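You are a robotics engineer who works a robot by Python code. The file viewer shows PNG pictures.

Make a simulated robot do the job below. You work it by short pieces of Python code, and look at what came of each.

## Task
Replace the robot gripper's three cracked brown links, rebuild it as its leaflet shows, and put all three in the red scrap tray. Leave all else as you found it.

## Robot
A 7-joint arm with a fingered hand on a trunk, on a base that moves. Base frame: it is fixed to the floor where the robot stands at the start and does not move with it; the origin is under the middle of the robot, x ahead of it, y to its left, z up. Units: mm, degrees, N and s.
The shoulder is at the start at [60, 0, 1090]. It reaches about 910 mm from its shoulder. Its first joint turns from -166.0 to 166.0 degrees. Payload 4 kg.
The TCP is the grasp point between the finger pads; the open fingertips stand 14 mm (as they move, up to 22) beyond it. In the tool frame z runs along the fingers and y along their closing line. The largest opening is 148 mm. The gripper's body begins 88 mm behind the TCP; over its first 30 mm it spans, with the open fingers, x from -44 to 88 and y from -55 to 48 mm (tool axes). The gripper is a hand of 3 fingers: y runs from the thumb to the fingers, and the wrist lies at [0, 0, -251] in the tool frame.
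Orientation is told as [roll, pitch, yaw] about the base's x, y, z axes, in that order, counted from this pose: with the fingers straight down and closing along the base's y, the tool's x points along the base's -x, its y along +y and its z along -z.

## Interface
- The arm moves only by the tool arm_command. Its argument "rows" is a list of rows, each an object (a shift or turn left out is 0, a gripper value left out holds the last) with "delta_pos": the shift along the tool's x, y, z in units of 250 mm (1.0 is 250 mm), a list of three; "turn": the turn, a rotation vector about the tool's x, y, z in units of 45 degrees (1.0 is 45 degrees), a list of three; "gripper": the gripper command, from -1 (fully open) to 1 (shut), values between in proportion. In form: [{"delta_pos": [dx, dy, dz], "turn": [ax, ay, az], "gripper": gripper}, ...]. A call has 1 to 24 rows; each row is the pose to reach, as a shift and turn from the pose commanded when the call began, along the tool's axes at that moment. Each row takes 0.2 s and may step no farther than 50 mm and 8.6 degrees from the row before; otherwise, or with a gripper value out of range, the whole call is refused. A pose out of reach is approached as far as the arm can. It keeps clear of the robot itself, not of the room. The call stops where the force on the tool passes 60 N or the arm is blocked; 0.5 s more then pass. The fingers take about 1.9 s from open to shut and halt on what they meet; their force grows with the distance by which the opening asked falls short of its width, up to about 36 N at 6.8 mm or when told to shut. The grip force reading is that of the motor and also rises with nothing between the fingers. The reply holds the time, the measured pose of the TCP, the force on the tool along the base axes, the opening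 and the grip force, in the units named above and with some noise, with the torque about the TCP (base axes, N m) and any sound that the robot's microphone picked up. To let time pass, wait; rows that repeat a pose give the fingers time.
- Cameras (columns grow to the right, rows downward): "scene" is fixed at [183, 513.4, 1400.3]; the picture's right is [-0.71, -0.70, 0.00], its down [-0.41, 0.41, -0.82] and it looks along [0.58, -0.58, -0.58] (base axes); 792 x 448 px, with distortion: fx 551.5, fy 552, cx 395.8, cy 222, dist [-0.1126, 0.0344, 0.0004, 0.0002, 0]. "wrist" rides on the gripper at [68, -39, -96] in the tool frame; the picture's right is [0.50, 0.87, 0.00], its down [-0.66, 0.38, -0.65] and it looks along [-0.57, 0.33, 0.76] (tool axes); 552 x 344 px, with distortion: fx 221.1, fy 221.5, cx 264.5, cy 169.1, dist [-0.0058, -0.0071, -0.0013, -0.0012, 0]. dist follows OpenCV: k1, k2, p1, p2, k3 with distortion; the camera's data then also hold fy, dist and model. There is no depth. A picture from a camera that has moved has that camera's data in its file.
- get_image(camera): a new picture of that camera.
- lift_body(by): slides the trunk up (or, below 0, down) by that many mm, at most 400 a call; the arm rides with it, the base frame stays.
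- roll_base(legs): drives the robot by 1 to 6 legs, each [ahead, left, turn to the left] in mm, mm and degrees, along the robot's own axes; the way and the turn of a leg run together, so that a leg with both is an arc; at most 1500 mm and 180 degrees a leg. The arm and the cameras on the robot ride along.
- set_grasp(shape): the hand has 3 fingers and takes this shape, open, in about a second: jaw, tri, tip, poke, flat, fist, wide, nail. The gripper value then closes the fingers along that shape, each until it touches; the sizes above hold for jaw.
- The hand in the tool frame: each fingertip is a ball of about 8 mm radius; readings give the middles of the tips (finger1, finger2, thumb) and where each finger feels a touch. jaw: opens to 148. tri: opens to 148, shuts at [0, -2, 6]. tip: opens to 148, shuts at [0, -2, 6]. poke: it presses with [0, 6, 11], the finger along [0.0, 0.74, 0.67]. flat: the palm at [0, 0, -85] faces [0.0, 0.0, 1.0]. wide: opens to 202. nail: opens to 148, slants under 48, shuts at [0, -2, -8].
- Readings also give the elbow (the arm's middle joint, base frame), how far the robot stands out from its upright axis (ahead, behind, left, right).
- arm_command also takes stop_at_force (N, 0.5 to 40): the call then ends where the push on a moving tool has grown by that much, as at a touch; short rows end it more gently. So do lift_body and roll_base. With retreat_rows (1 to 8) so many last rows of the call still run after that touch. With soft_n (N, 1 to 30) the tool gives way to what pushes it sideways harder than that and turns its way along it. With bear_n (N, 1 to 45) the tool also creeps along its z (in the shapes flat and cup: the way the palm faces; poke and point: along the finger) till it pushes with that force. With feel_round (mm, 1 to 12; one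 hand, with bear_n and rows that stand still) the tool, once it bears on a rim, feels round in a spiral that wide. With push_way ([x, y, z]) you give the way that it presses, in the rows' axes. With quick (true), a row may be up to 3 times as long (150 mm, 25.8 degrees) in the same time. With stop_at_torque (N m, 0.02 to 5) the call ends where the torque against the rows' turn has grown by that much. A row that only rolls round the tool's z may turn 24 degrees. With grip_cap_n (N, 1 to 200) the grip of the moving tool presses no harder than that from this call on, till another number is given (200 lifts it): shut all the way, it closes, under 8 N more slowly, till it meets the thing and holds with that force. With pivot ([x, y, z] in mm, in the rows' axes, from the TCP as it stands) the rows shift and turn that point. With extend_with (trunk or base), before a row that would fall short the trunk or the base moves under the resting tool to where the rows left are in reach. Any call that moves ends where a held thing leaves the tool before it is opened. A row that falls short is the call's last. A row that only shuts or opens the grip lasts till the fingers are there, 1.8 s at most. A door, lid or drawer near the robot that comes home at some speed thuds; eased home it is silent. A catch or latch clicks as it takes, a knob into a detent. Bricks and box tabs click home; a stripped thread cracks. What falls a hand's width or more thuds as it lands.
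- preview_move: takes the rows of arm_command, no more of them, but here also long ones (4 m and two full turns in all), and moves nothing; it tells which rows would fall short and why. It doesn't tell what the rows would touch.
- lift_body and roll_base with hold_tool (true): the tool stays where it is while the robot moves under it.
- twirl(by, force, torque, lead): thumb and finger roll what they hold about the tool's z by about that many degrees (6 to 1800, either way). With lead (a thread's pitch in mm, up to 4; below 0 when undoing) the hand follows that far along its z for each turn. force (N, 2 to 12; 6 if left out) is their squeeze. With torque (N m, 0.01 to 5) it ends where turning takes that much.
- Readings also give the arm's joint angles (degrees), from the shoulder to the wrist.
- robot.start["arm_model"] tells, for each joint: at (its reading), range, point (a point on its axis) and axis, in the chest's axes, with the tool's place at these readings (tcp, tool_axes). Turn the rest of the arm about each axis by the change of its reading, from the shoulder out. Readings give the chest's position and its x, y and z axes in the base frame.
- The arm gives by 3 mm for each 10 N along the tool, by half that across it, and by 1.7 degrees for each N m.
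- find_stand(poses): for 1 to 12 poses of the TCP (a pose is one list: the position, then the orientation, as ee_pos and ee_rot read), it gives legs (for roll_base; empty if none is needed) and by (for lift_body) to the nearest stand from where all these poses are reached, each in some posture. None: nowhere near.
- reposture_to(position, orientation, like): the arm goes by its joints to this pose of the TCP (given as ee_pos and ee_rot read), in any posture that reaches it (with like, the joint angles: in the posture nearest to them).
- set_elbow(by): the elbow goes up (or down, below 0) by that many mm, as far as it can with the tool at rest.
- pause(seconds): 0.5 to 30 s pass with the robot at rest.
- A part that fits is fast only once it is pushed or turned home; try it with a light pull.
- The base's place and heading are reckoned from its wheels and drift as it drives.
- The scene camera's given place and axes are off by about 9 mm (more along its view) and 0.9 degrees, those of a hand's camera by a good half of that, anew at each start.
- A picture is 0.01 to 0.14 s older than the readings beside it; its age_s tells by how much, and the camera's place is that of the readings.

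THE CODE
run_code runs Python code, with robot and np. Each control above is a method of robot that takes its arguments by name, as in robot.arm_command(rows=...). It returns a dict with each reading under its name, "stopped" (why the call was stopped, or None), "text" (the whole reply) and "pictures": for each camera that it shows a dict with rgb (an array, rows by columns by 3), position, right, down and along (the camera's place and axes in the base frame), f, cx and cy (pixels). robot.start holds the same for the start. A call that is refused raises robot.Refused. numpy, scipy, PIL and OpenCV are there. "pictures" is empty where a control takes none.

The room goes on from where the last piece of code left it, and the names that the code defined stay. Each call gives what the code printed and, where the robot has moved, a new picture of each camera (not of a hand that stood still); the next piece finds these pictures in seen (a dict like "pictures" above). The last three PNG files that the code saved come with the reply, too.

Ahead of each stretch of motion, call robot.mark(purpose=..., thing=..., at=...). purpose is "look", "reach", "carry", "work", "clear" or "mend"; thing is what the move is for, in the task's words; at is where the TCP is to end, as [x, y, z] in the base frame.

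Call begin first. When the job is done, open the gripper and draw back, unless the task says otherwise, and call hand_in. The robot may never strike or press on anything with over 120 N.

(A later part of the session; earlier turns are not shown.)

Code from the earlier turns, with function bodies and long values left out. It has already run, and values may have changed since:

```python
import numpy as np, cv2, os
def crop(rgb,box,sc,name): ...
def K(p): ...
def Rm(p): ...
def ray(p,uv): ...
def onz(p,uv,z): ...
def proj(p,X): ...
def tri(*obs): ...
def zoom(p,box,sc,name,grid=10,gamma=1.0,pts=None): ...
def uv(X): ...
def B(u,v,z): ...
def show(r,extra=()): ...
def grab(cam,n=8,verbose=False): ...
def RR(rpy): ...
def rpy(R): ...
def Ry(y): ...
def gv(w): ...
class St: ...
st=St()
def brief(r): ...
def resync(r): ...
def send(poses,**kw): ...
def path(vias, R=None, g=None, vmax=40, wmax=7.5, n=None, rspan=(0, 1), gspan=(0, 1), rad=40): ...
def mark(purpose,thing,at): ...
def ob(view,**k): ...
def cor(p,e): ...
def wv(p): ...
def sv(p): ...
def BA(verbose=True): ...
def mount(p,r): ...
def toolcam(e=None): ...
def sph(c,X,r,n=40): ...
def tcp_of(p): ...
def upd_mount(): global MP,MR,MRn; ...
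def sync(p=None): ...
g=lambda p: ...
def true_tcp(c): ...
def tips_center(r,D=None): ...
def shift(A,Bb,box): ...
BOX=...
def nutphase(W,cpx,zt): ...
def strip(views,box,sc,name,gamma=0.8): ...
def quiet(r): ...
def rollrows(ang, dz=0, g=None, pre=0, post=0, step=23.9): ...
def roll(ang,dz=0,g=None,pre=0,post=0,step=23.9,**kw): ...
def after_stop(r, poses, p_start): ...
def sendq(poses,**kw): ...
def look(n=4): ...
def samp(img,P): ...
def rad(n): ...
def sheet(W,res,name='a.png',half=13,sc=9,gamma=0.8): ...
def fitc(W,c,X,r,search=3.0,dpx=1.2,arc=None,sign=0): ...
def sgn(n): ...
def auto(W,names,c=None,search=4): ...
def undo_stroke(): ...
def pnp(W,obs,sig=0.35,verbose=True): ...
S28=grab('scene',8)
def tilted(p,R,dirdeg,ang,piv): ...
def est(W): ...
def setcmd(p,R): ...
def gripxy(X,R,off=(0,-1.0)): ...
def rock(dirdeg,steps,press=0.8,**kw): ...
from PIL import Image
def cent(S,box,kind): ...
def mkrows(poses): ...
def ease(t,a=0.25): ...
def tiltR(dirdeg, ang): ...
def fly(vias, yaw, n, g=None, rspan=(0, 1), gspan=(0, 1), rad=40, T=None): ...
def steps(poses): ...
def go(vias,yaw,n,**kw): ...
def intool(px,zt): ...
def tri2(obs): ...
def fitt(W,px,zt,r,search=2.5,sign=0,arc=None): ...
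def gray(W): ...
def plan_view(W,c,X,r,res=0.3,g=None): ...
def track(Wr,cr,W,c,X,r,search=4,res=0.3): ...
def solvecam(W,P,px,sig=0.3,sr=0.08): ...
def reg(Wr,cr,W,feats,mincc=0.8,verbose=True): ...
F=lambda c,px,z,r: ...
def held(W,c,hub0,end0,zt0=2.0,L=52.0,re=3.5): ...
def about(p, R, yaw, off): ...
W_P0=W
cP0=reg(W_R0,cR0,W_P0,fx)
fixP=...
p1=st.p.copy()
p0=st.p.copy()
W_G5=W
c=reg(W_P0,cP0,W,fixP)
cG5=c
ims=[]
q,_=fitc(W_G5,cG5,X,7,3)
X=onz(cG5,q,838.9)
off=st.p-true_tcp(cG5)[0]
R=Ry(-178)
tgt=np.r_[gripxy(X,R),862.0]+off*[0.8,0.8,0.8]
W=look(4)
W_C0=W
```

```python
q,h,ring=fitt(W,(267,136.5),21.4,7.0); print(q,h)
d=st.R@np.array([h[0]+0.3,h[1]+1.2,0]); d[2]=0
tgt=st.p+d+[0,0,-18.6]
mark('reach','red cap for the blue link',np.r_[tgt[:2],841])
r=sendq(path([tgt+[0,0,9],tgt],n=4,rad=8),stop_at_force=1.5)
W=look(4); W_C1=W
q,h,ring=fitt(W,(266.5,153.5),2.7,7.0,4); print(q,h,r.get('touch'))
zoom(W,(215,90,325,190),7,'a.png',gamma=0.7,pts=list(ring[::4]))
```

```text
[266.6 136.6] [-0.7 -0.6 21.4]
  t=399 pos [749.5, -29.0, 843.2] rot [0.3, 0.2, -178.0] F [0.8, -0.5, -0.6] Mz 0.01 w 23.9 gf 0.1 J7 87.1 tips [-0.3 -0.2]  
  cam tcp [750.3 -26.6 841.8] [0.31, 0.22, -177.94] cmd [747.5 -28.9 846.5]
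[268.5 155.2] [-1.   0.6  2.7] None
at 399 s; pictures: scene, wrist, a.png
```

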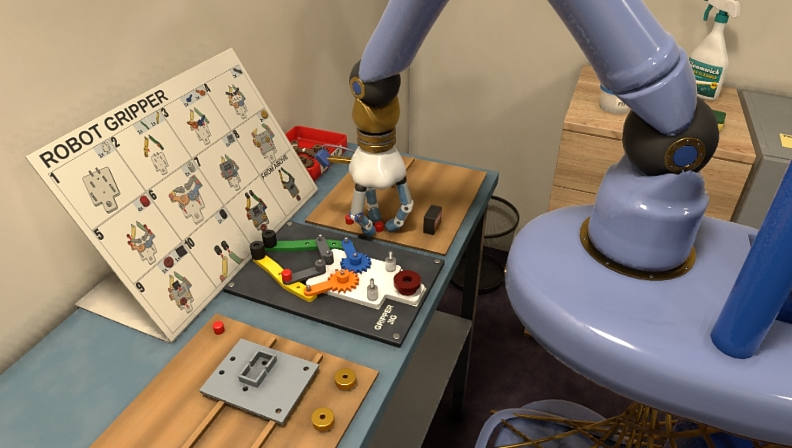

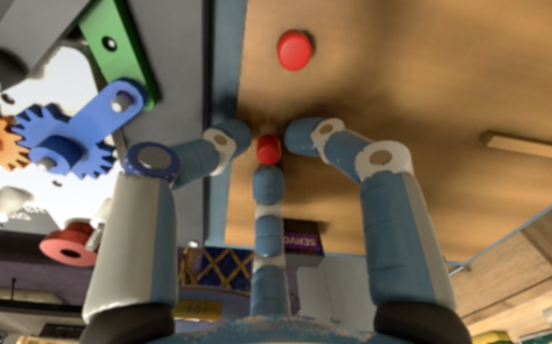

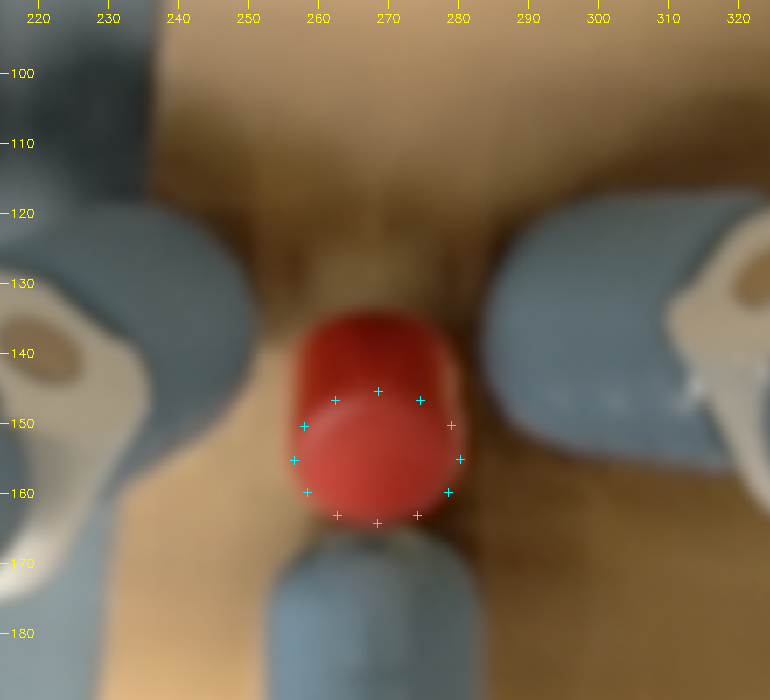

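```python
p0=st.p+st.R@np.array([-0.4,1.2,0])
r=sendq([(p0,st.R,gv(19)),(p0,st.R,1.0),(p0,st.R,1.0)],grip_cap_n=5)
print(r['fingertips'],r.get('touch'))
W=look(3); W_C2=W; zoom(W,(215,90,325,190),7,'b.png',gamma=0.7)
assert r['gripper_width']>6
off=st.p-est(W)[0]; R1pin=B(711.7,-233.0,853)
tgt=np.r_[gripxy(R1pin,st.R),886.0]+off*[0.8,0.8,1]
mark('carry','red cap for the blue link',np.r_[tgt[:2],859])
r=go([st.p+[0,0,48],tgt+[0,0,3],tgt],-178,8,rad=22)
W=look(6); W_C3=W
zoom(W,(215,90,325,190),7,'a.png',gamma=0.7,pts=proj(wv(W),[R1pin]))
```

```text
t=401 pos [751.1, -27.8, 842.2] rot [0.3, 0.2, -178.0] F [-0.13, -0.08, 0.19] Mz -0.03 w 11.1 gf 4.8 J7 86.8 tips [0.1 0.2]  
[[11.4, 6.6, 5.3], [-11.3, 6.3, 6.6], [-0.3, -12.8, 5.9]] [[6.5, 3.4, 5.7], [-5.7, 3.5, 5.9], [0.0, -7.2, 6.0]]
  cam tcp [749.7 -29.6 842.7] [0.29, 0.23, -178.05] cmd [747.1 -30.1 846.5]
  steps 20.0 0.0
  t=402 pos [746.3, 49.2, 885.7] rot [0.4, 0.2, -177.9] F [-0.1, -0.5, -0.3] Mz -0.02 w 11.1 gf 4.9 J7 100.8 tips [ 0.4 -0. ]  
  cam tcp [745.9  49.9 886.6] [0.27, 0.19, -177.98] cmd [744.6  48.5 890.1]
at 403 s; pictures: scene, wrist, b.png, a.png
```

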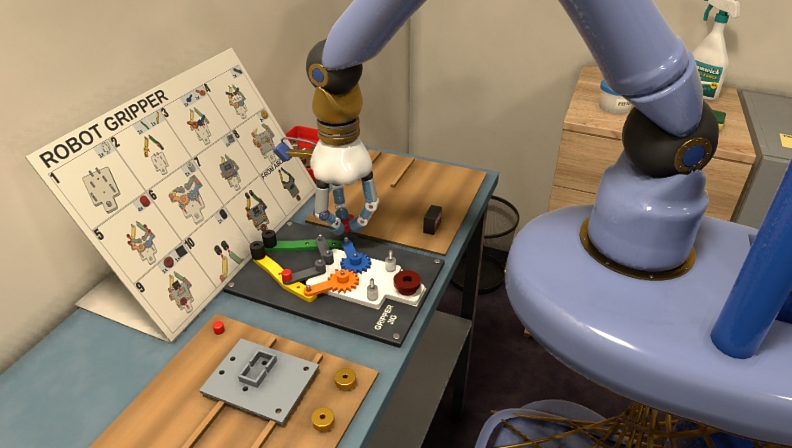

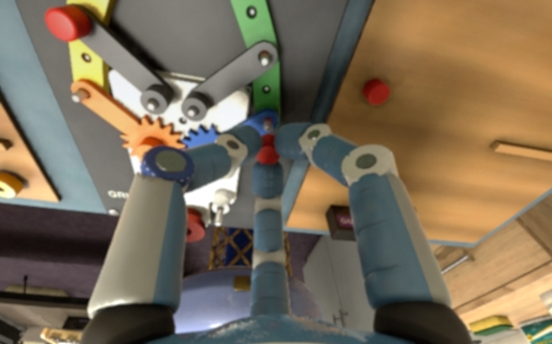

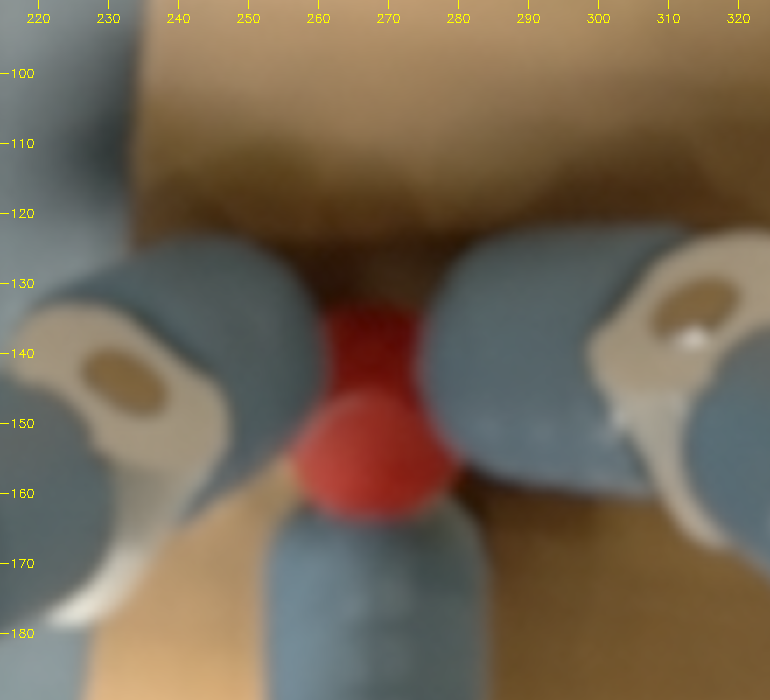

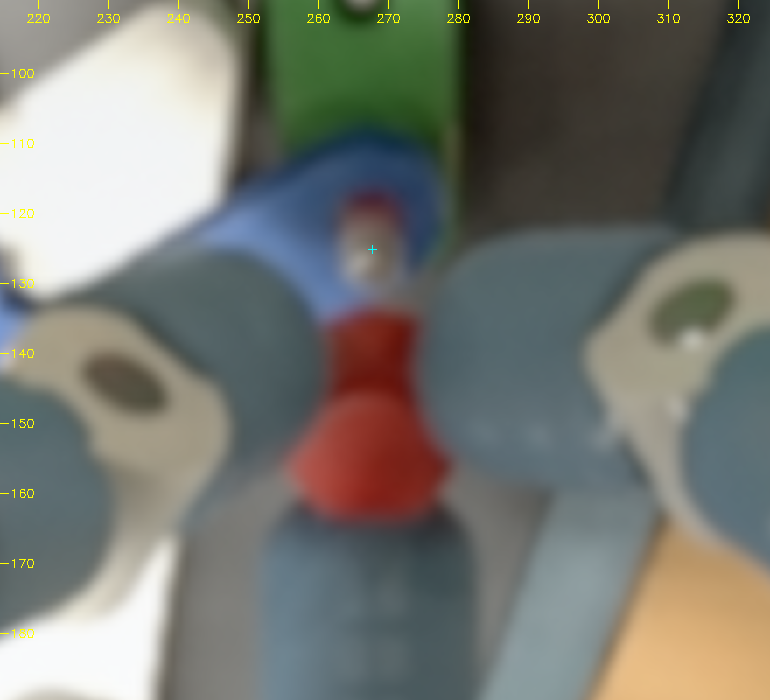

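```python
cC3=wv(W_C3)
zoom(W_C3,(0,0,552,260),2.6,'a.png',gamma=0.8,grid=20)
fixC={'gh':F(cC3,(251.5,12),838.8,6),'gh2':F(cC3,(266,89),838.8,5),'yh':F(cC3,(86.5,58),838.8,6),'cap':F(cC3,(378,94),838.9,10),'hL':F(cC3,(152,103),857.6,8),'hR':F(cC3,(194,109),857.6,8),'rail':F(cC3,(497,147),831,8),'R2':F(cC3,(263,56),845,7),'L1':F(cC3,(82,94),845,7),'edge':F(cC3,(284,232),826,8)}
cs_=[reg(W_C3,cC3,WW,fixC,mincc=0.85) for WW in (W_C0,W_C1,W_C2)]
print([est(WW)[0].round(1) for WW in (W_C0,W_C1,W_C2,W_C3)])
ims=[]
for WW,cc in zip((W_C0,W_C1),cs_):
    q=proj(cc,onz(cC3,(267.6,126.5),853))[0]; x,y=int(q[0]),int(q[1]); zoom(WW,(x-25,y-25,x+25,y+25),10,'t.png',gamma=0.7,pts=[q]); ims.append(np.array(Image.open('t.png')))
Image.fromarray(np.hstack(ims)).save('b.png')
```

```text
reg [('rail', 0.87, [0.0, 0.2]), ('edge', 0.91, [-0.0, -0.2])] tcp [749.48, -28.45, 860.45]
  reg [('rail', 0.94, [0.1, 0.2]), ('edge', 0.89, [-0.3, -0.8])] tcp [750.19, -22.68, 845.08]
  reg [('rail', 0.94, [0.1, 0.2]), ('edge', 0.88, [-0.3, -0.7])] tcp [750.64, -23.97, 845.06]
[array([749.5, -27.8, 860.3]), array([749.9, -27.8, 842.5]), array([750.4, -28.7, 842.5]), array([746.1,  49.6, 886.2])]
at 403 s; pictures: a.png, t.png, b.png
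```

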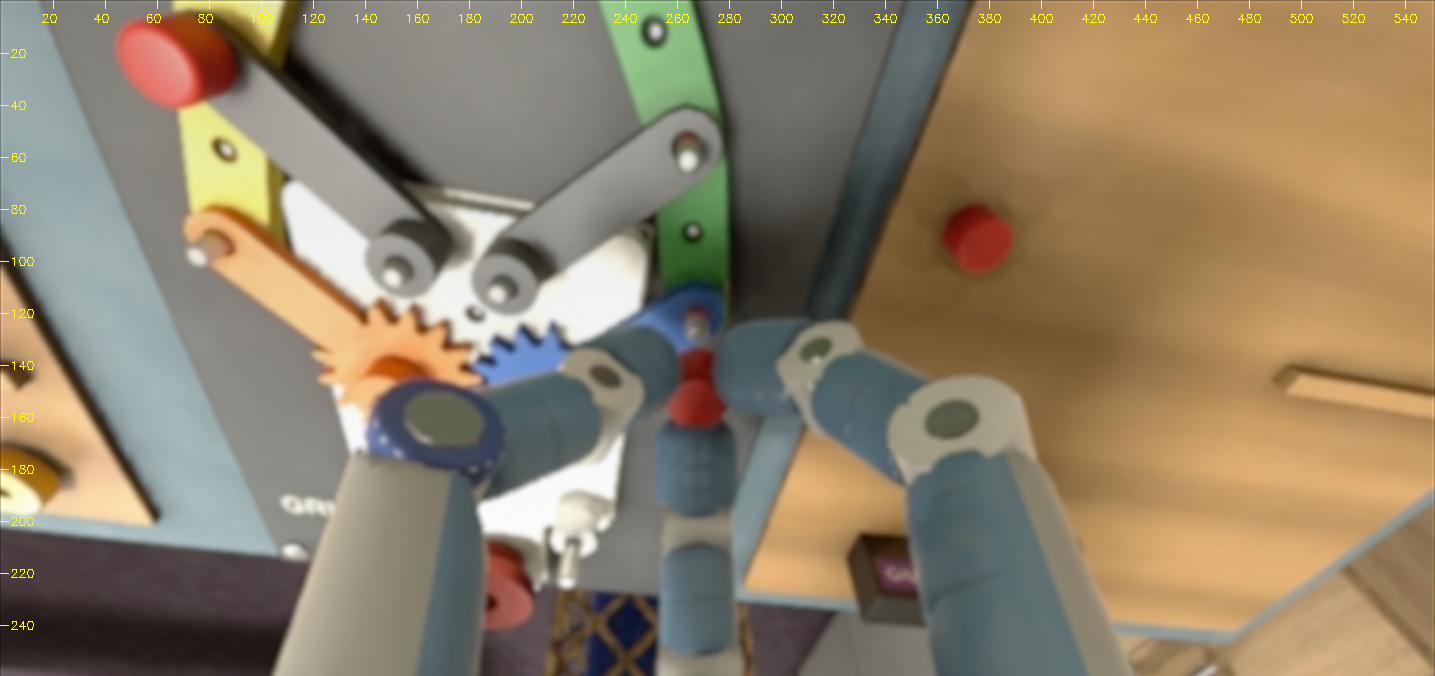

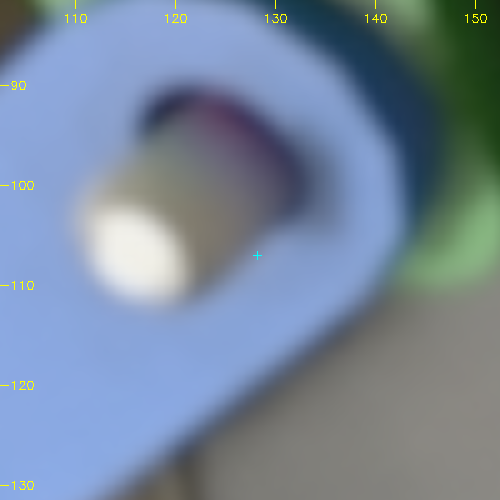

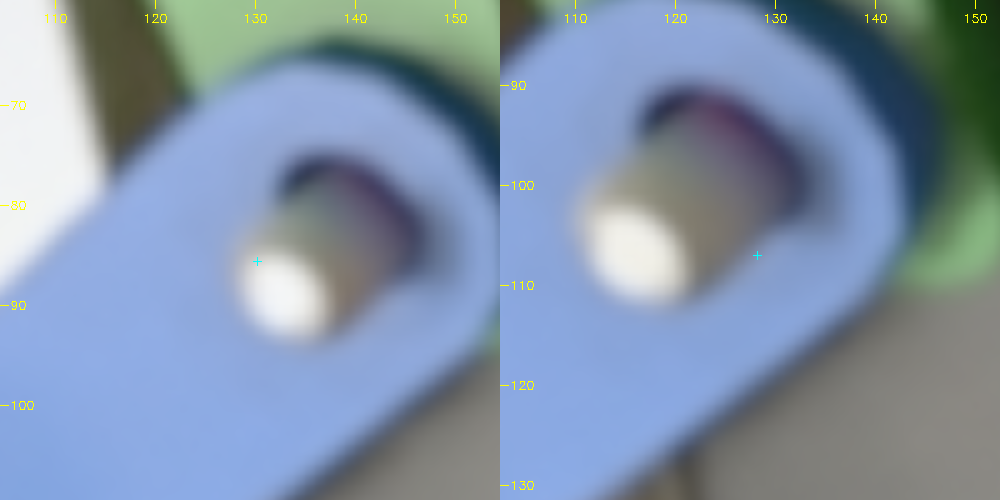

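```python
PINS={'R1':B(711.5,-232.9,853),'R2':B(753.3,-223.5,853),'hR':B(718.7,-183.4,860.5),'hL':B(718.9,-159.4,860.5),'L1':B(712.0,-111.0,853)}
obs={'R1':(267.6,126.8),'R2':(264,61.8),'hR':(191.3,112.8),'hL':(151.3,105),'L1':(76.3,98.7)}
cC3=solvecam(W_C3,np.array([PINS[k] for k in obs]),np.array(list(obs.values())),sig=0.6)
print((proj(cC3,np.array([PINS[k] for k in obs]))-np.array(list(obs.values()))).round(1)); p,R=true_tcp(cC3); print(p)
pin=onz(cC3,obs['R1'],853); pt=R.T@(pin-p); print('pin in tool',pt)
fixC={'gh':F(cC3,(251.5,12),838.8,6),'gh2':F(cC3,(266,89),838.8,5),'yh':F(cC3,(86.5,58),838.8,6),'cap':F(cC3,(378,94),839.5,10),'hL':F(cC3,(152,103),857.6,8),'hR':F(cC3,(194,109),857.6,8),'rail':F(cC3,(497,147),831,8),'R2':F(cC3,(263,56),845,7),'bh':F(cC3,(183,120),838.8,4),'bc':F(cC3,(60,201),827,9)}
q,h,ring=fitt(W_C3,(267.3,155),1.7,7.0,1.5,arc=(100,200)); 
for px in ((267.3,155),q): print(px,intool(px,1.7),intool(px,3))
print('bottom edge',intool((267.5,133.8),14.7), 'radial',intool((267.5,133.8),14.7)[:2]@[0.867,-0.497])
cb=p+R@np.r_[intool((267.3,155),1.7)[:2],14.7]; print('cap bottom',uv(cb),'pin',uv(pin))
```

```text
[[-0.3  0.7]
 [ 0.3 -0.4]
 [-0.1 -0.8]
 [-0.6  0.6]
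 [ 0.7 -0.1]]
[747.   50.5 885.8]
pin in tool [ 0.4 -0.4 32.8]
(267.3, 155) [-0.6 -0.5  1.7] [-1.4  0.   3. ]
[267.3 155. ] [-0.6 -0.5  1.7] [-1.4  0.   3. ]
bottom edge [ 5.1 -3.4 14.7] radial 6.08798008534624
cap bottom [ 711.2 -232.5  871.1] pin [ 712.1 -233.   853. ]
at 403 s; pictures: none, as the robot has not moved
```

```python
capoff=np.array([-0.8,-0.45,14.7])
p0=st.p+B(0.9,-0.5,0)
r=sendq([(p0+[0,0,-k],st.R,None) for k in (4,10,15)],stop_at_force=1.5)
W=look(5); c=reg(W_C3,cC3,W,fixC); p,R=true_tcp(c); print('cap bottom',uv(p+R@capoff),'pin',uv(pin))
zoom(W,(215,90,325,190),7,'a.png',gamma=0.7,pts=proj(c,[pin]))
```

```text
t=404 pos [747.2, 47.9, 872.3] rot [0.3, 0.2, -178.0] F [-0.7, 1.2, -0.3] Mz 0.0 w 11.1 gf 4.8 J7 99.5 tips [ 0.4 -0. ]  
  cam tcp [748.8  47.4 871. ] [0.41, 0.26, -178.01] cmd [745.6  48.4 875.1]
  reg [('gh', 1.0, [-0.1, -0.1]), ('gh2', 0.97, [-0.1, 0.1]), ('yh', 0.99, [0.1, -0.1]), ('cap', 0.96, [0.1, 0.3]), ('hL', 0.94, [-0.2, 0.2]), ('hR', 0.98, [0.1, 0.2]), ('rail', 1.0, [-0.2, -0.4]), ('R2', 0.98, [0.1, -0.3]), ('bh', 0.87, [0.0, -0.0]), ('bc', 1.0, [0.0, 0.0])] tcp [748.96, 48.92, 871.81]
cap bottom [ 712.2 -234.6  857.1] pin [ 712.1 -233.   853. ]
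at 404 s; pictures: scene, wrist, a.png
```

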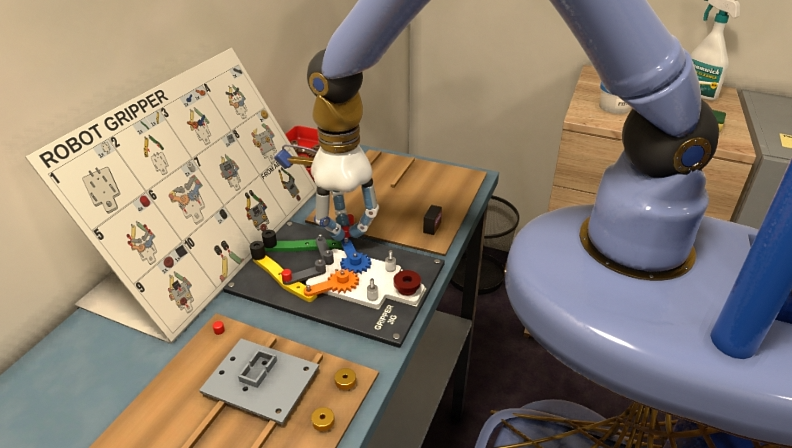

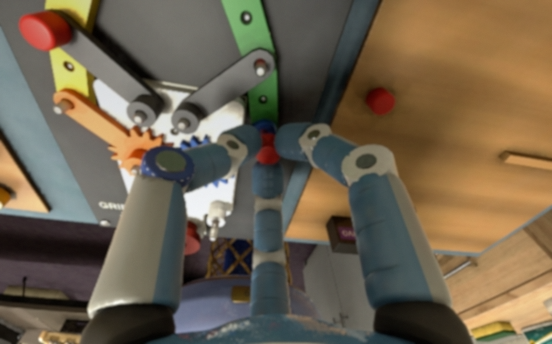

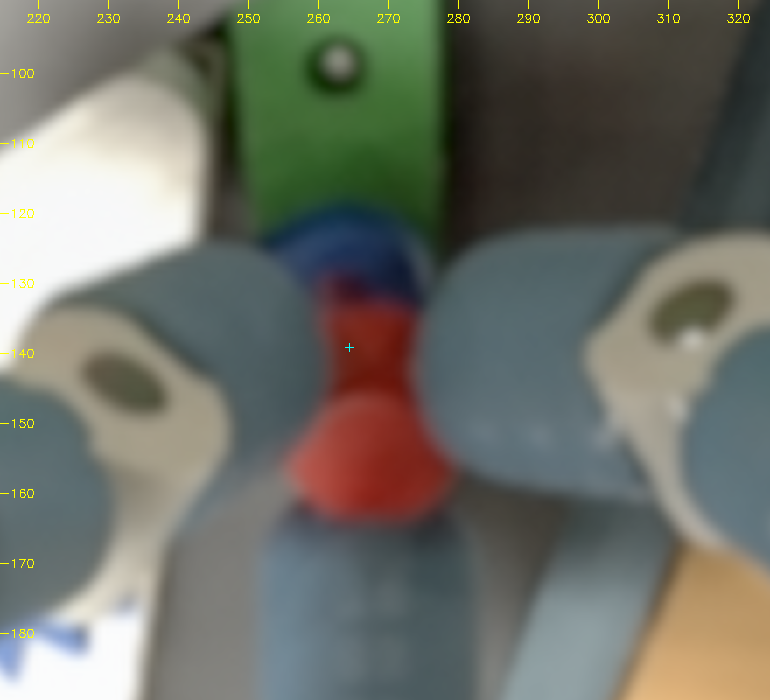

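```python
p0=st.p+B(-0.1,1.4,0)
r=sendq([(p0+[0,0,-k],st.R,None) for k in (1,3,5.5,8.5)],stop_at_force=1.8)
W=look(5); c=reg(W_C3,cC3,W,fixC); p,R=true_tcp(c); print('cap bottom',uv(p+R@capoff),'pin',uv(pin))
zoom(W,(215,90,325,190),7,'a.png',gamma=0.7,pts=proj(c,[pin]))
```

```text
t=405 pos [747.1, 47.6, 864.8] rot [0.3, 0.2, -177.9] F [0.1, -0.3, -0.4] Mz 0.03 w 11.0 gf 5.2 J7 99.1 tips [0.3 0.2]  
  cam tcp [748.3  48.6 862.9] [0.3, 0.23, -177.95] cmd [745.   49.6 866.6]
  reg [('gh', 0.99, [0.1, -0.1]), ('gh2', 0.87, [-0.6, 0.2]), ('yh', 0.98, [0.1, -0.3]), ('cap', 0.95, [1.1, 0.1]), ('hL', 0.87, [-0.1, 0.4]), ('hR', 0.94, [0.4, 0.3]), ('rail', 0.99, [-0.2, -0.4]), ('R2', 0.98, [-0.2, -0.3]), ('bh', 0.86, [-0.0, 0.0]), ('bc', 1.0, [0.0, -0.0])] tcp [748.01, 49.6, 863.55]
cap bottom [ 711.6 -233.6  848.8] pin [ 712.1 -233.   853. ]
at 405 s; pictures: scene, wrist, a.png
```

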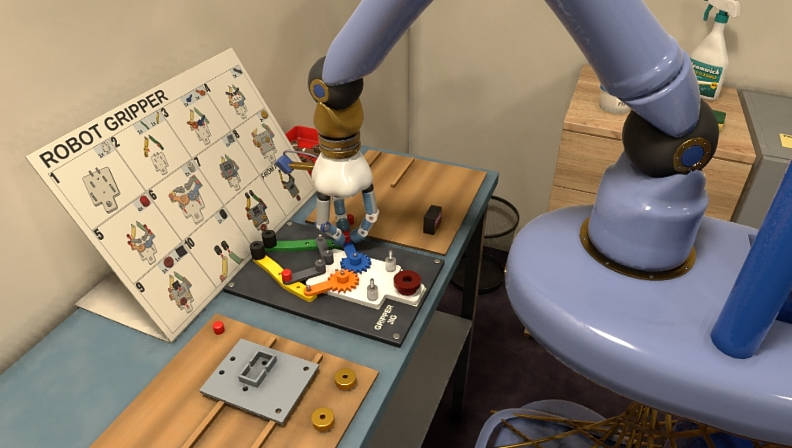

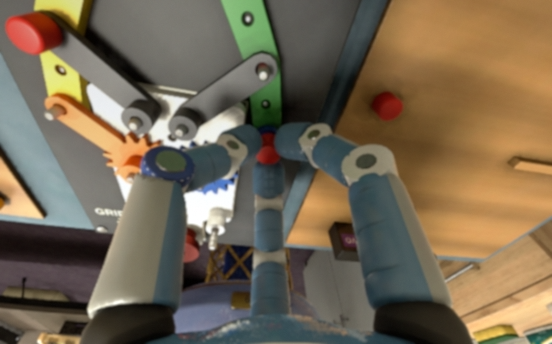

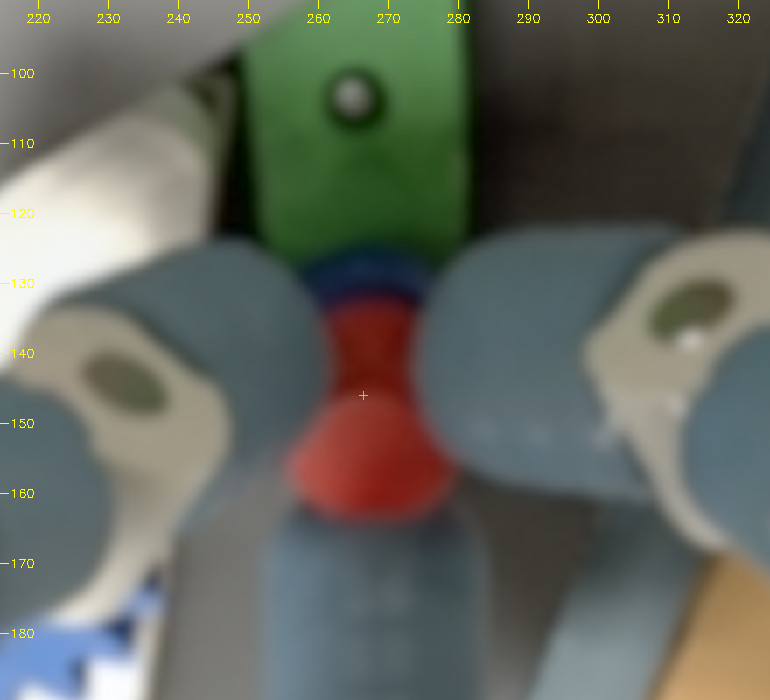

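```python
p1=st.p+B(0.3,0.3,0)
mark('work','red cap for the blue link',p1+[0,0,-5])
r=sendq([(p1+[0,0,-k],st.R,None) for k in (2,4,5.2,6.4,7.5,7.5)],stop_at_force=12)
print(r['fingertips'],r.get('touch'),r['text'][-300:])
W=look(5); c=reg(W_C3,cC3,W,fixC); p,R=true_tcp(c); print('cap bottom',uv(p+R@capoff),'pin',uv(pin))
zoom(W,(215,90,325,190),7,'a.png',gamma=0.7,pts=proj(c,[pin]))
S=grab('scene',4); zoom(S,(290,200,390,280),9,'b.png',gamma=0.7)
```

```text
t=406 pos [748.2, 49.4, 859.9] rot [0.3, 0.3, -177.9] F [-0.2, -0.7, 6.4] Mz -0.04 w 11.1 gf 5.7 J7 98.9 tips [ 0.3 -0.4]  
[[11.6, 6.7, 4.9], [-10.8, 7.1, 5.9], [-1.0, -13.7, 4.6]] [[5.5, 4.6, 4.9], [-6.0, 5.2, 5.0], [-0.5, -7.4, 4.6]]  about the tool's z of: [100.0, -340.0]
trunk travel left (down, up): [-523.0, 67.0]
robot x, y, heading: [314.6, -184.7, 20.6]
stands out: [593.0, 351.0, 329.0, 318.0]
chest position: [315.3, -186.8, 1087.2]
chest axes: [[0.9361, 0.3518, 0.0004], [-0.3518, 0.9361, -0.0001], [-0.0004, -0.0001, 1.0]]
  cam tcp [748.   49.8 859.3] [0.24, 0.31, -177.85] cmd [745.1  50.  859.1]
  reg [('gh', 0.98, [0.2, 0.2]), ('gh2', 0.88, [-0.6, -0.4]), ('yh', 0.98, [0.1, -0.5]), ('cap', 0.94, [1.0, 0.2]), ('hL', 0.85, [-0.2, 0.3]), ('hR', 0.9, [0.2, 0.5]), ('rail', 0.98, [-0.2, -0.3]), ('R2', 0.97, [-0.2, -0.2]), ('bc', 0.99, [-0.1, 0.0])] tcp [748.84, 50.57, 858.69]
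cap bottom [ 712.7 -233.   844. ] pin [ 712.1 -233.   853. ]
at 406 s; pictures: scene, wrist, a.png, b.png
```

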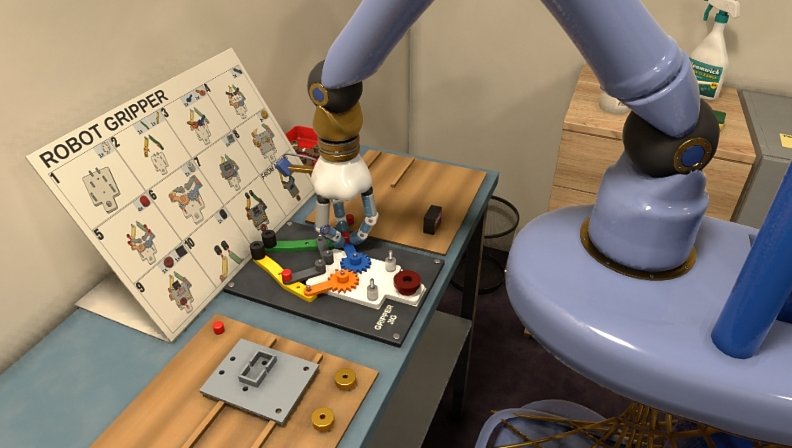

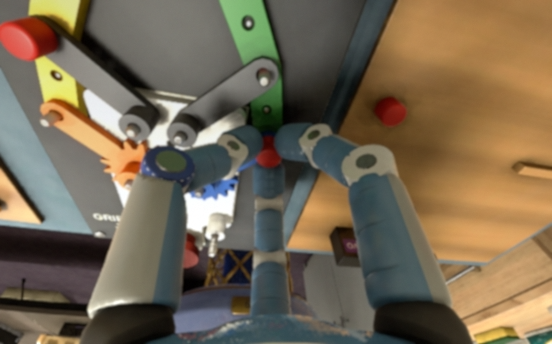

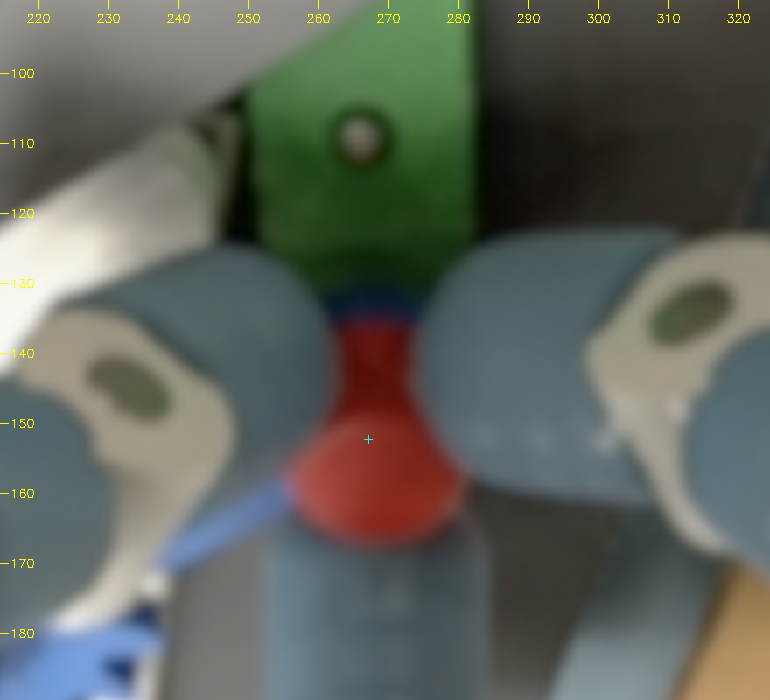

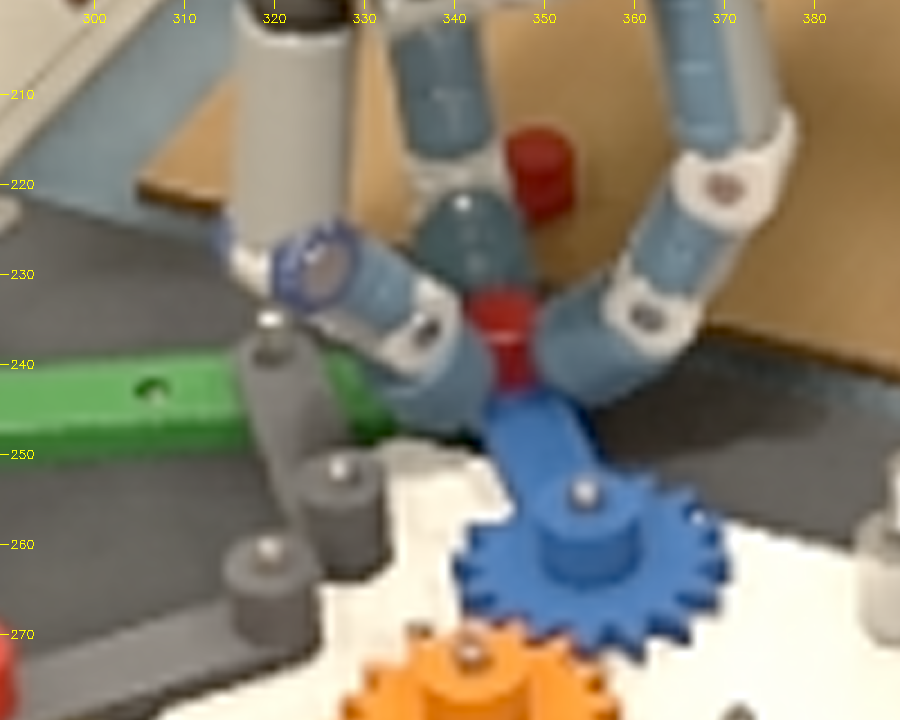

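```python
p1=st.p.copy()
r=sendq([(p1+[0,0,-k],st.R,None) for k in (0,0,1,2,3,3.5,3.5)],grip_cap_n=12,stop_at_force=12)
print(r['fingertips'],r.get('touch'))
W=look(5); c=reg(W_C3,cC3,W,fixC); p,R=true_tcp(c)
zoom(W,(215,90,325,190),7,'a.png',gamma=0.7,pts=proj(c,[np.r_[pin[:2],857.7]]))
S=grab('scene',6); ims=[]
for SS in (S28,S):
    zoom(SS,(325,220,375,265),12,'t.png',gamma=0.7); ims.append(np.array(Image.open('t.png')))
Image.fromarray(np.hstack(ims)).save('b.png')
```

```text
t=408 pos [747.1, 48.7, 857.8] rot [0.3, 0.2, -177.9] F [-4.0, -0.9, 12.8] Mz 0.0 w 11.9 gf 12.3 J7 98.7 tips [0.6 0.5]  
[[11.6, 6.7, 4.9], [-10.8, 5.9, 4.8], [0.4, -12.1, 5.0]] [[5.8, 4.0, 4.6], [-7.0, 3.9, 5.6], [0.7, -6.9, 4.6]]
  cam tcp [747.6  49.6 856.9] [0.26, 0.17, -177.91] cmd [745.1  50.  855.6]
  reg [('gh', 0.98, [0.2, 0.2]), ('gh2', 0.86, [-0.7, -0.3]), ('yh', 0.97, [0.0, -0.6]), ('cap', 0.96, [1.1, 0.2]), ('hL', 0.83, [-0.2, 0.4]), ('hR', 0.85, [0.2, 0.7]), ('rail', 0.98, [-0.2, -0.4]), ('R2', 0.96, [-0.2, -0.3]), ('bc', 0.99, [0.1, 0.0])] tcp [748.78, 50.55, 857.06]
at 408 s; pictures: scene, wrist, a.png, t.png, b.png
```

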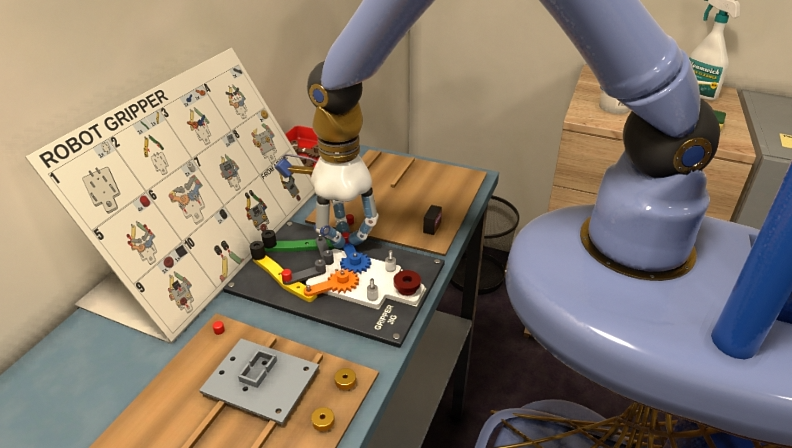

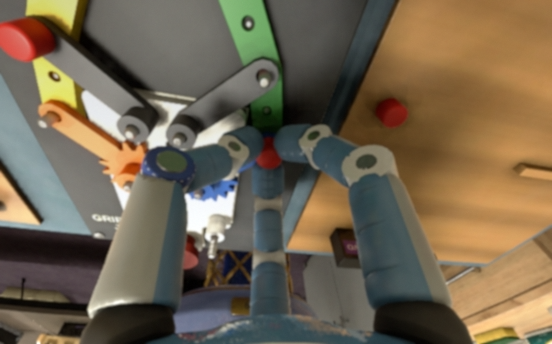

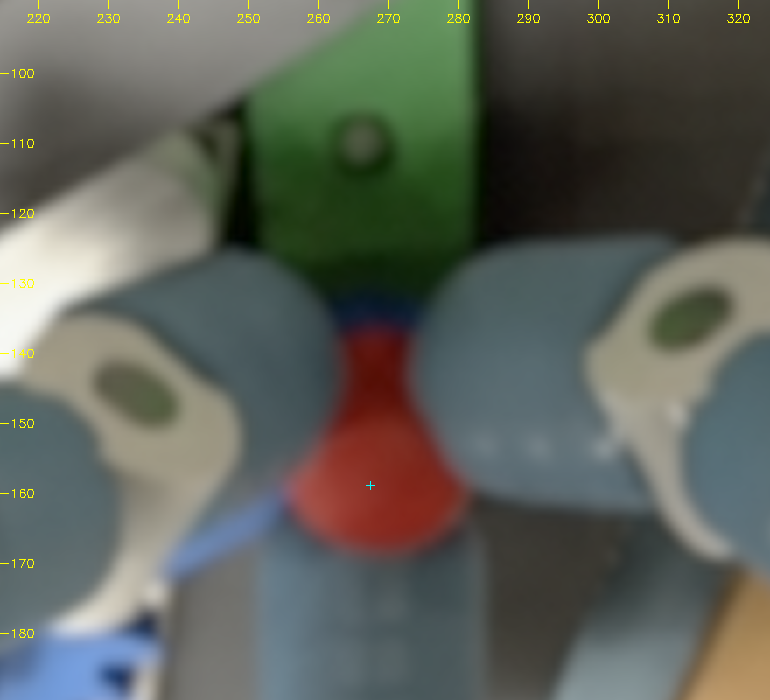

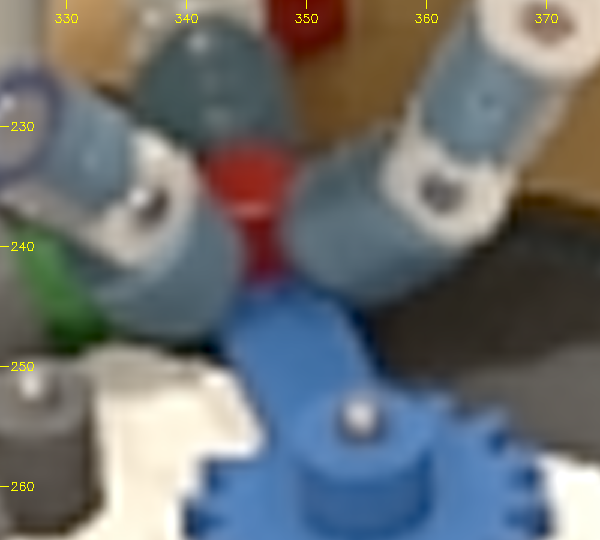

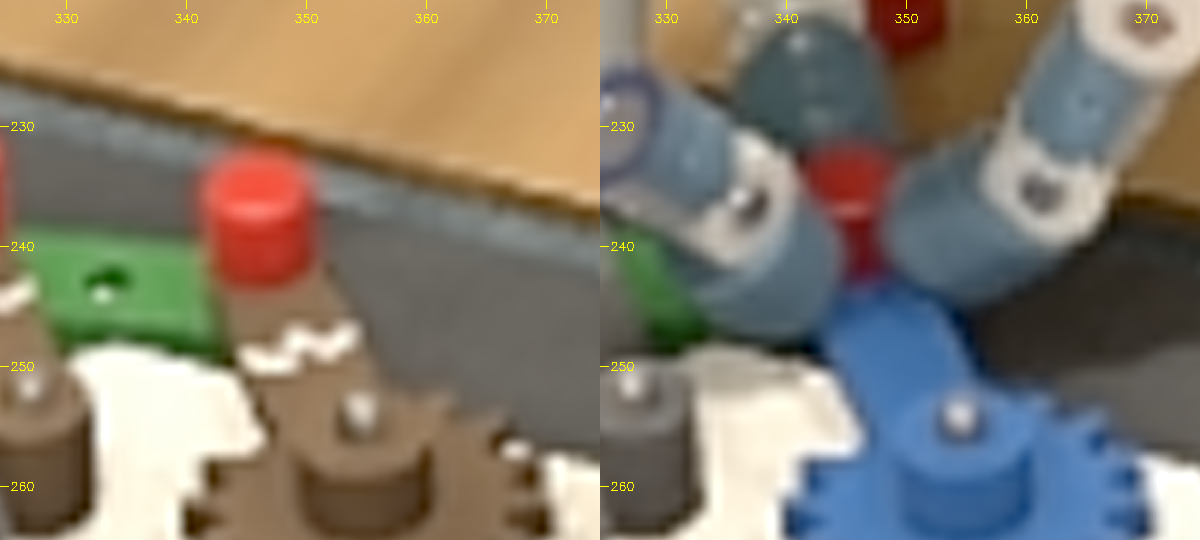

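```python
S_a=S; W_a=W
p1=st.p+[-1.0,-0.3,0]
r=sendq([(p1+[0,0,k],st.R,None) for k in (2,4.5,6.5,8.5,9.5,9.5,9.5)],grip_cap_n=6)
print(r['fingertips'],r.get('touch'))
W=look(5); S=grab('scene',6)
print({k:shift(S_a,S,BOX[k]) for k in ('green2','padR','knob')})
ims=[]
for WW in (W_a,W):
    zoom(WW,(225,40,315,190),6,'t.png',gamma=0.6); ims.append(np.array(Image.open('t.png')))
Image.fromarray(np.hstack(ims)).save('a.png'); ims=[]
for SS in (S_a,S):
    zoom(SS,(300,220,375,270),9,'t.png',gamma=0.7); ims.append(np.array(Image.open('t.png')))
Image.fromarray(np.hstack(ims)).save('b.png')
```

```text
t=409 pos [748.1, 49.7, 861.5] rot [0.3, 0.2, -178.0] F [-0.15, -0.31, -0.07] Mz 0.01 w 11.1 gf 6.3 J7 99.1 tips [ 0.  -0.1]  
[[11.7, 6.8, 7.2], [-11.5, 7.0, 5.2], [0.2, -13.7, 5.2]] [[7.2, 3.6, 4.9], [-4.6, 3.7, 5.1], [1.2, -6.5, 5.1]]
  cam tcp [749.2  49.7 862.5] [0.32, 0.28, -178.01] cmd [744.1  49.7 865.1]
{'green2': [0.03, 0.02, 1.0], 'padR': [-0.02, 0.07, 1.0], 'knob': [-0.0, -0.01, 1.0]}
at 409 s; pictures: scene, wrist, a.png, t.png, b.png
```

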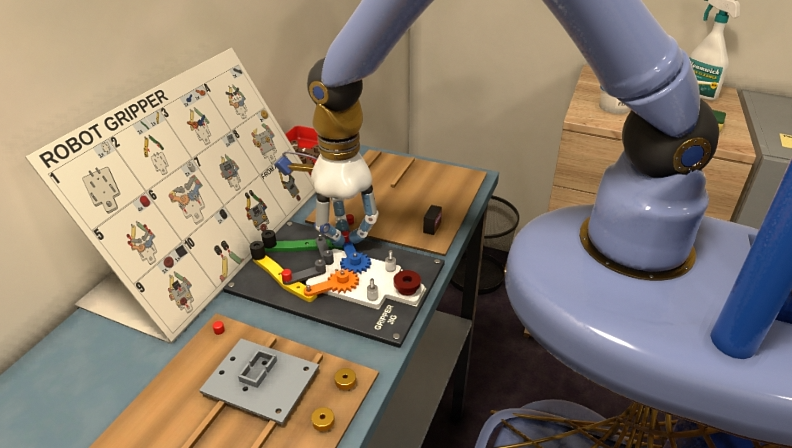

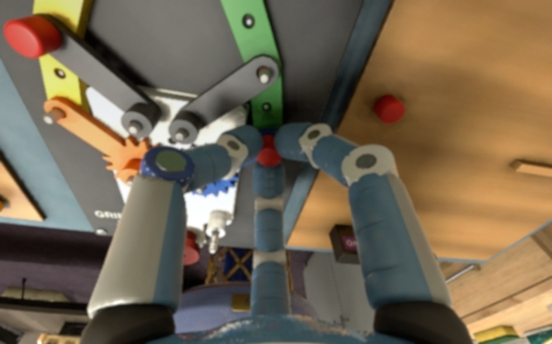

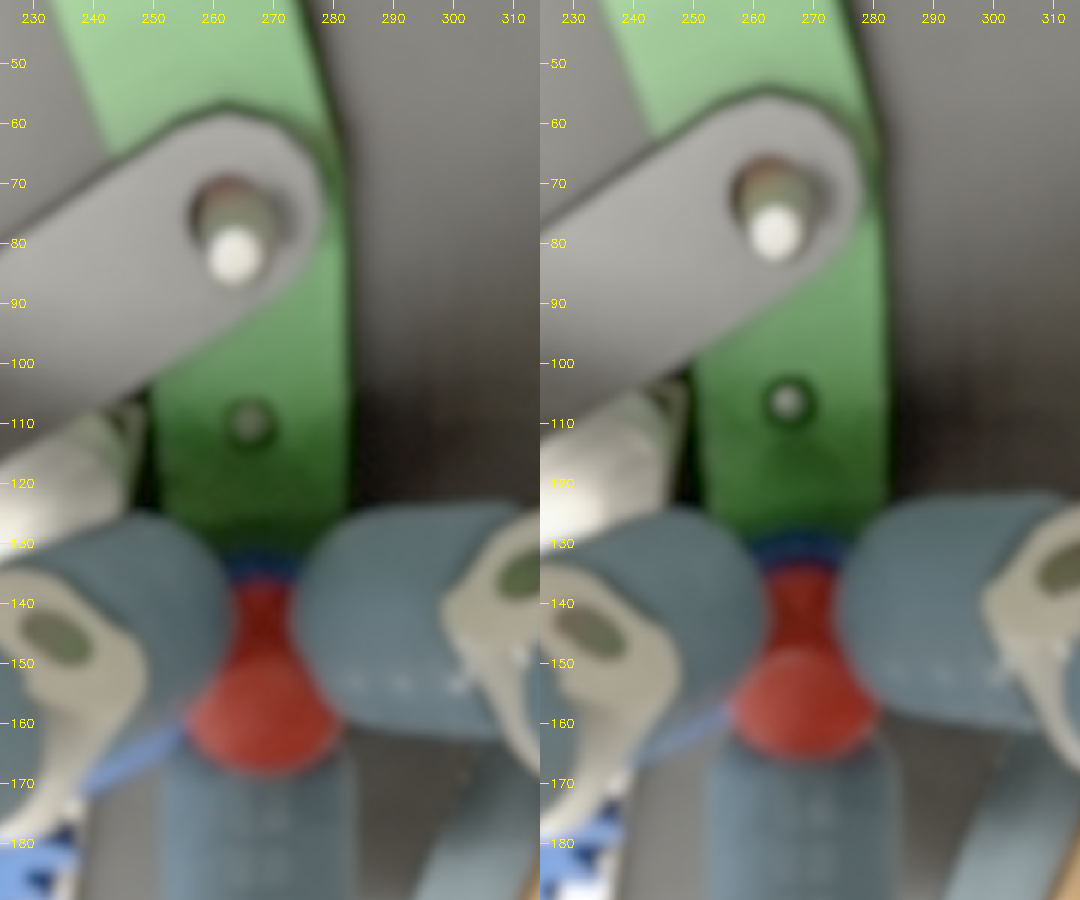

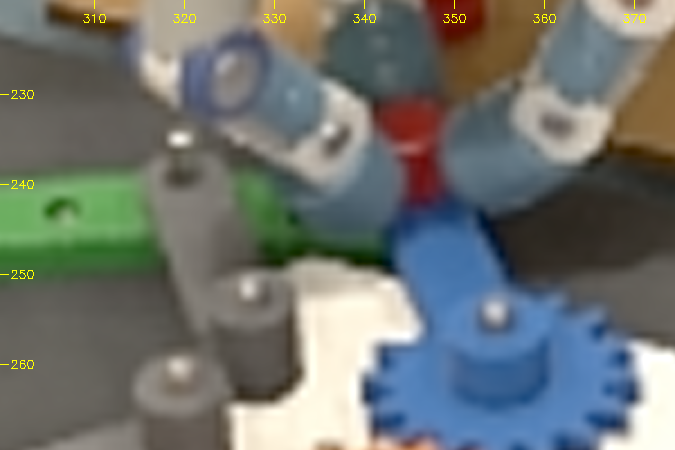

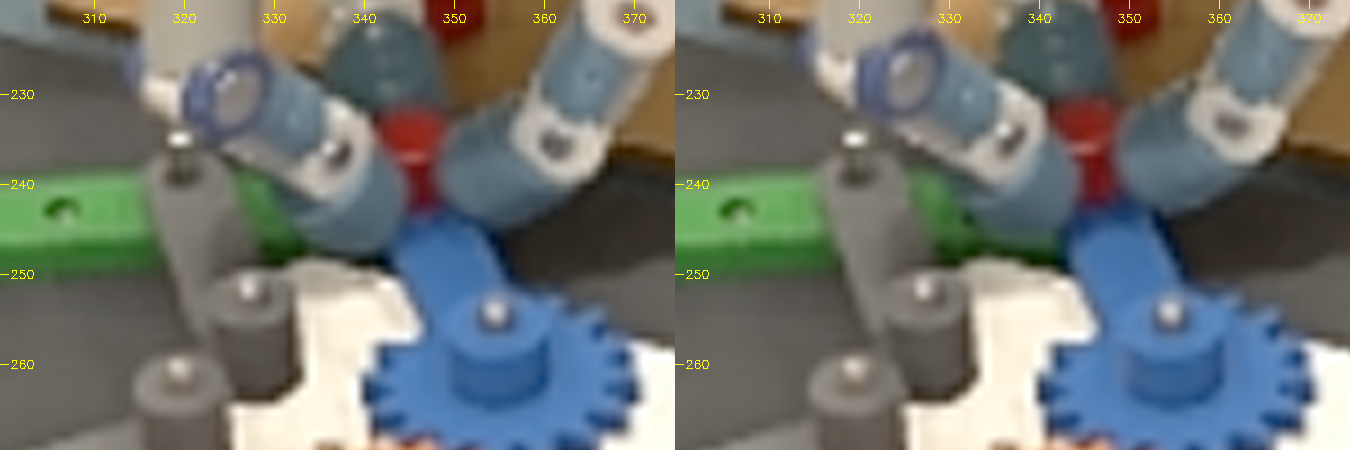

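```python
p1=st.p.copy()
ps=[(p1+[0,0,-1],st.R,gv(15)),(p1+[0,0,-1],st.R,gv(20)),(p1+[0,0,5],st.R,gv(21)),(p1+[0,0,12],st.R,gv(21)),(p1+[0,0,14],st.R,gv(10)),(p1+[0,0,14],st.R,1.0)]
r=sendq(ps,grip_cap_n=15); print(r['fingertips'],r.get('touch'))
W=look(4); c=reg(W_C3,cC3,W,fixC); p,R=true_tcp(c); print(R.T@(np.r_[pin[:2],857.7]-p))
S=grab('scene',8); S_b=S; ims=[]
for SS in (S28,S):
    zoom(SS,(300,220,375,265),9,'t.png',gamma=0.7); ims.append(np.array(Image.open('t.png')))
Image.fromarray(np.hstack(ims)).save('b.png')
zoom(W,(215,90,325,190),7,'a.png',gamma=0.7,pts=proj(c,[np.r_[pin[:2],857.7]]))
```

```text
t=412 pos [747.5, 49.2, 874.6] rot [0.3, 0.2, -177.9] F [0.1, 0.0, 1.2] Mz 0.02 w 0.0 gf 14.9 J7 99.8 tips [0.4 0. ]  
[[6.5, 3.7, 6.2], [-5.3, 4.4, 5.7], [-0.8, -7.0, 5.7]] None
  cam tcp [747.5  48.2 873.9] [0.33, 0.31, -177.91] cmd [744.1  49.7 879.1]
  reg [('gh', 0.97, [0.2, 0.2]), ('gh2', 0.89, [-0.4, 0.0]), ('yh', 0.99, [-0.0, -0.4]), ('cap', 0.99, [0.4, 0.1]), ('hL', 0.95, [-0.1, 0.0]), ('hR', 0.98, [0.1, 0.1]), ('rail', 1.0, [-0.1, -0.4]), ('R2', 0.98, [-0.1, 0.1]), ('bh', 0.93, [-0.0, -0.3]), ('bc', 1.0, [-0.0, 0.1])] tcp [747.98, 49.73, 874.67]
[-0.5 -1.  17. ]
at 412 s; pictures: scene, wrist, t.png, b.png, a.png
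```

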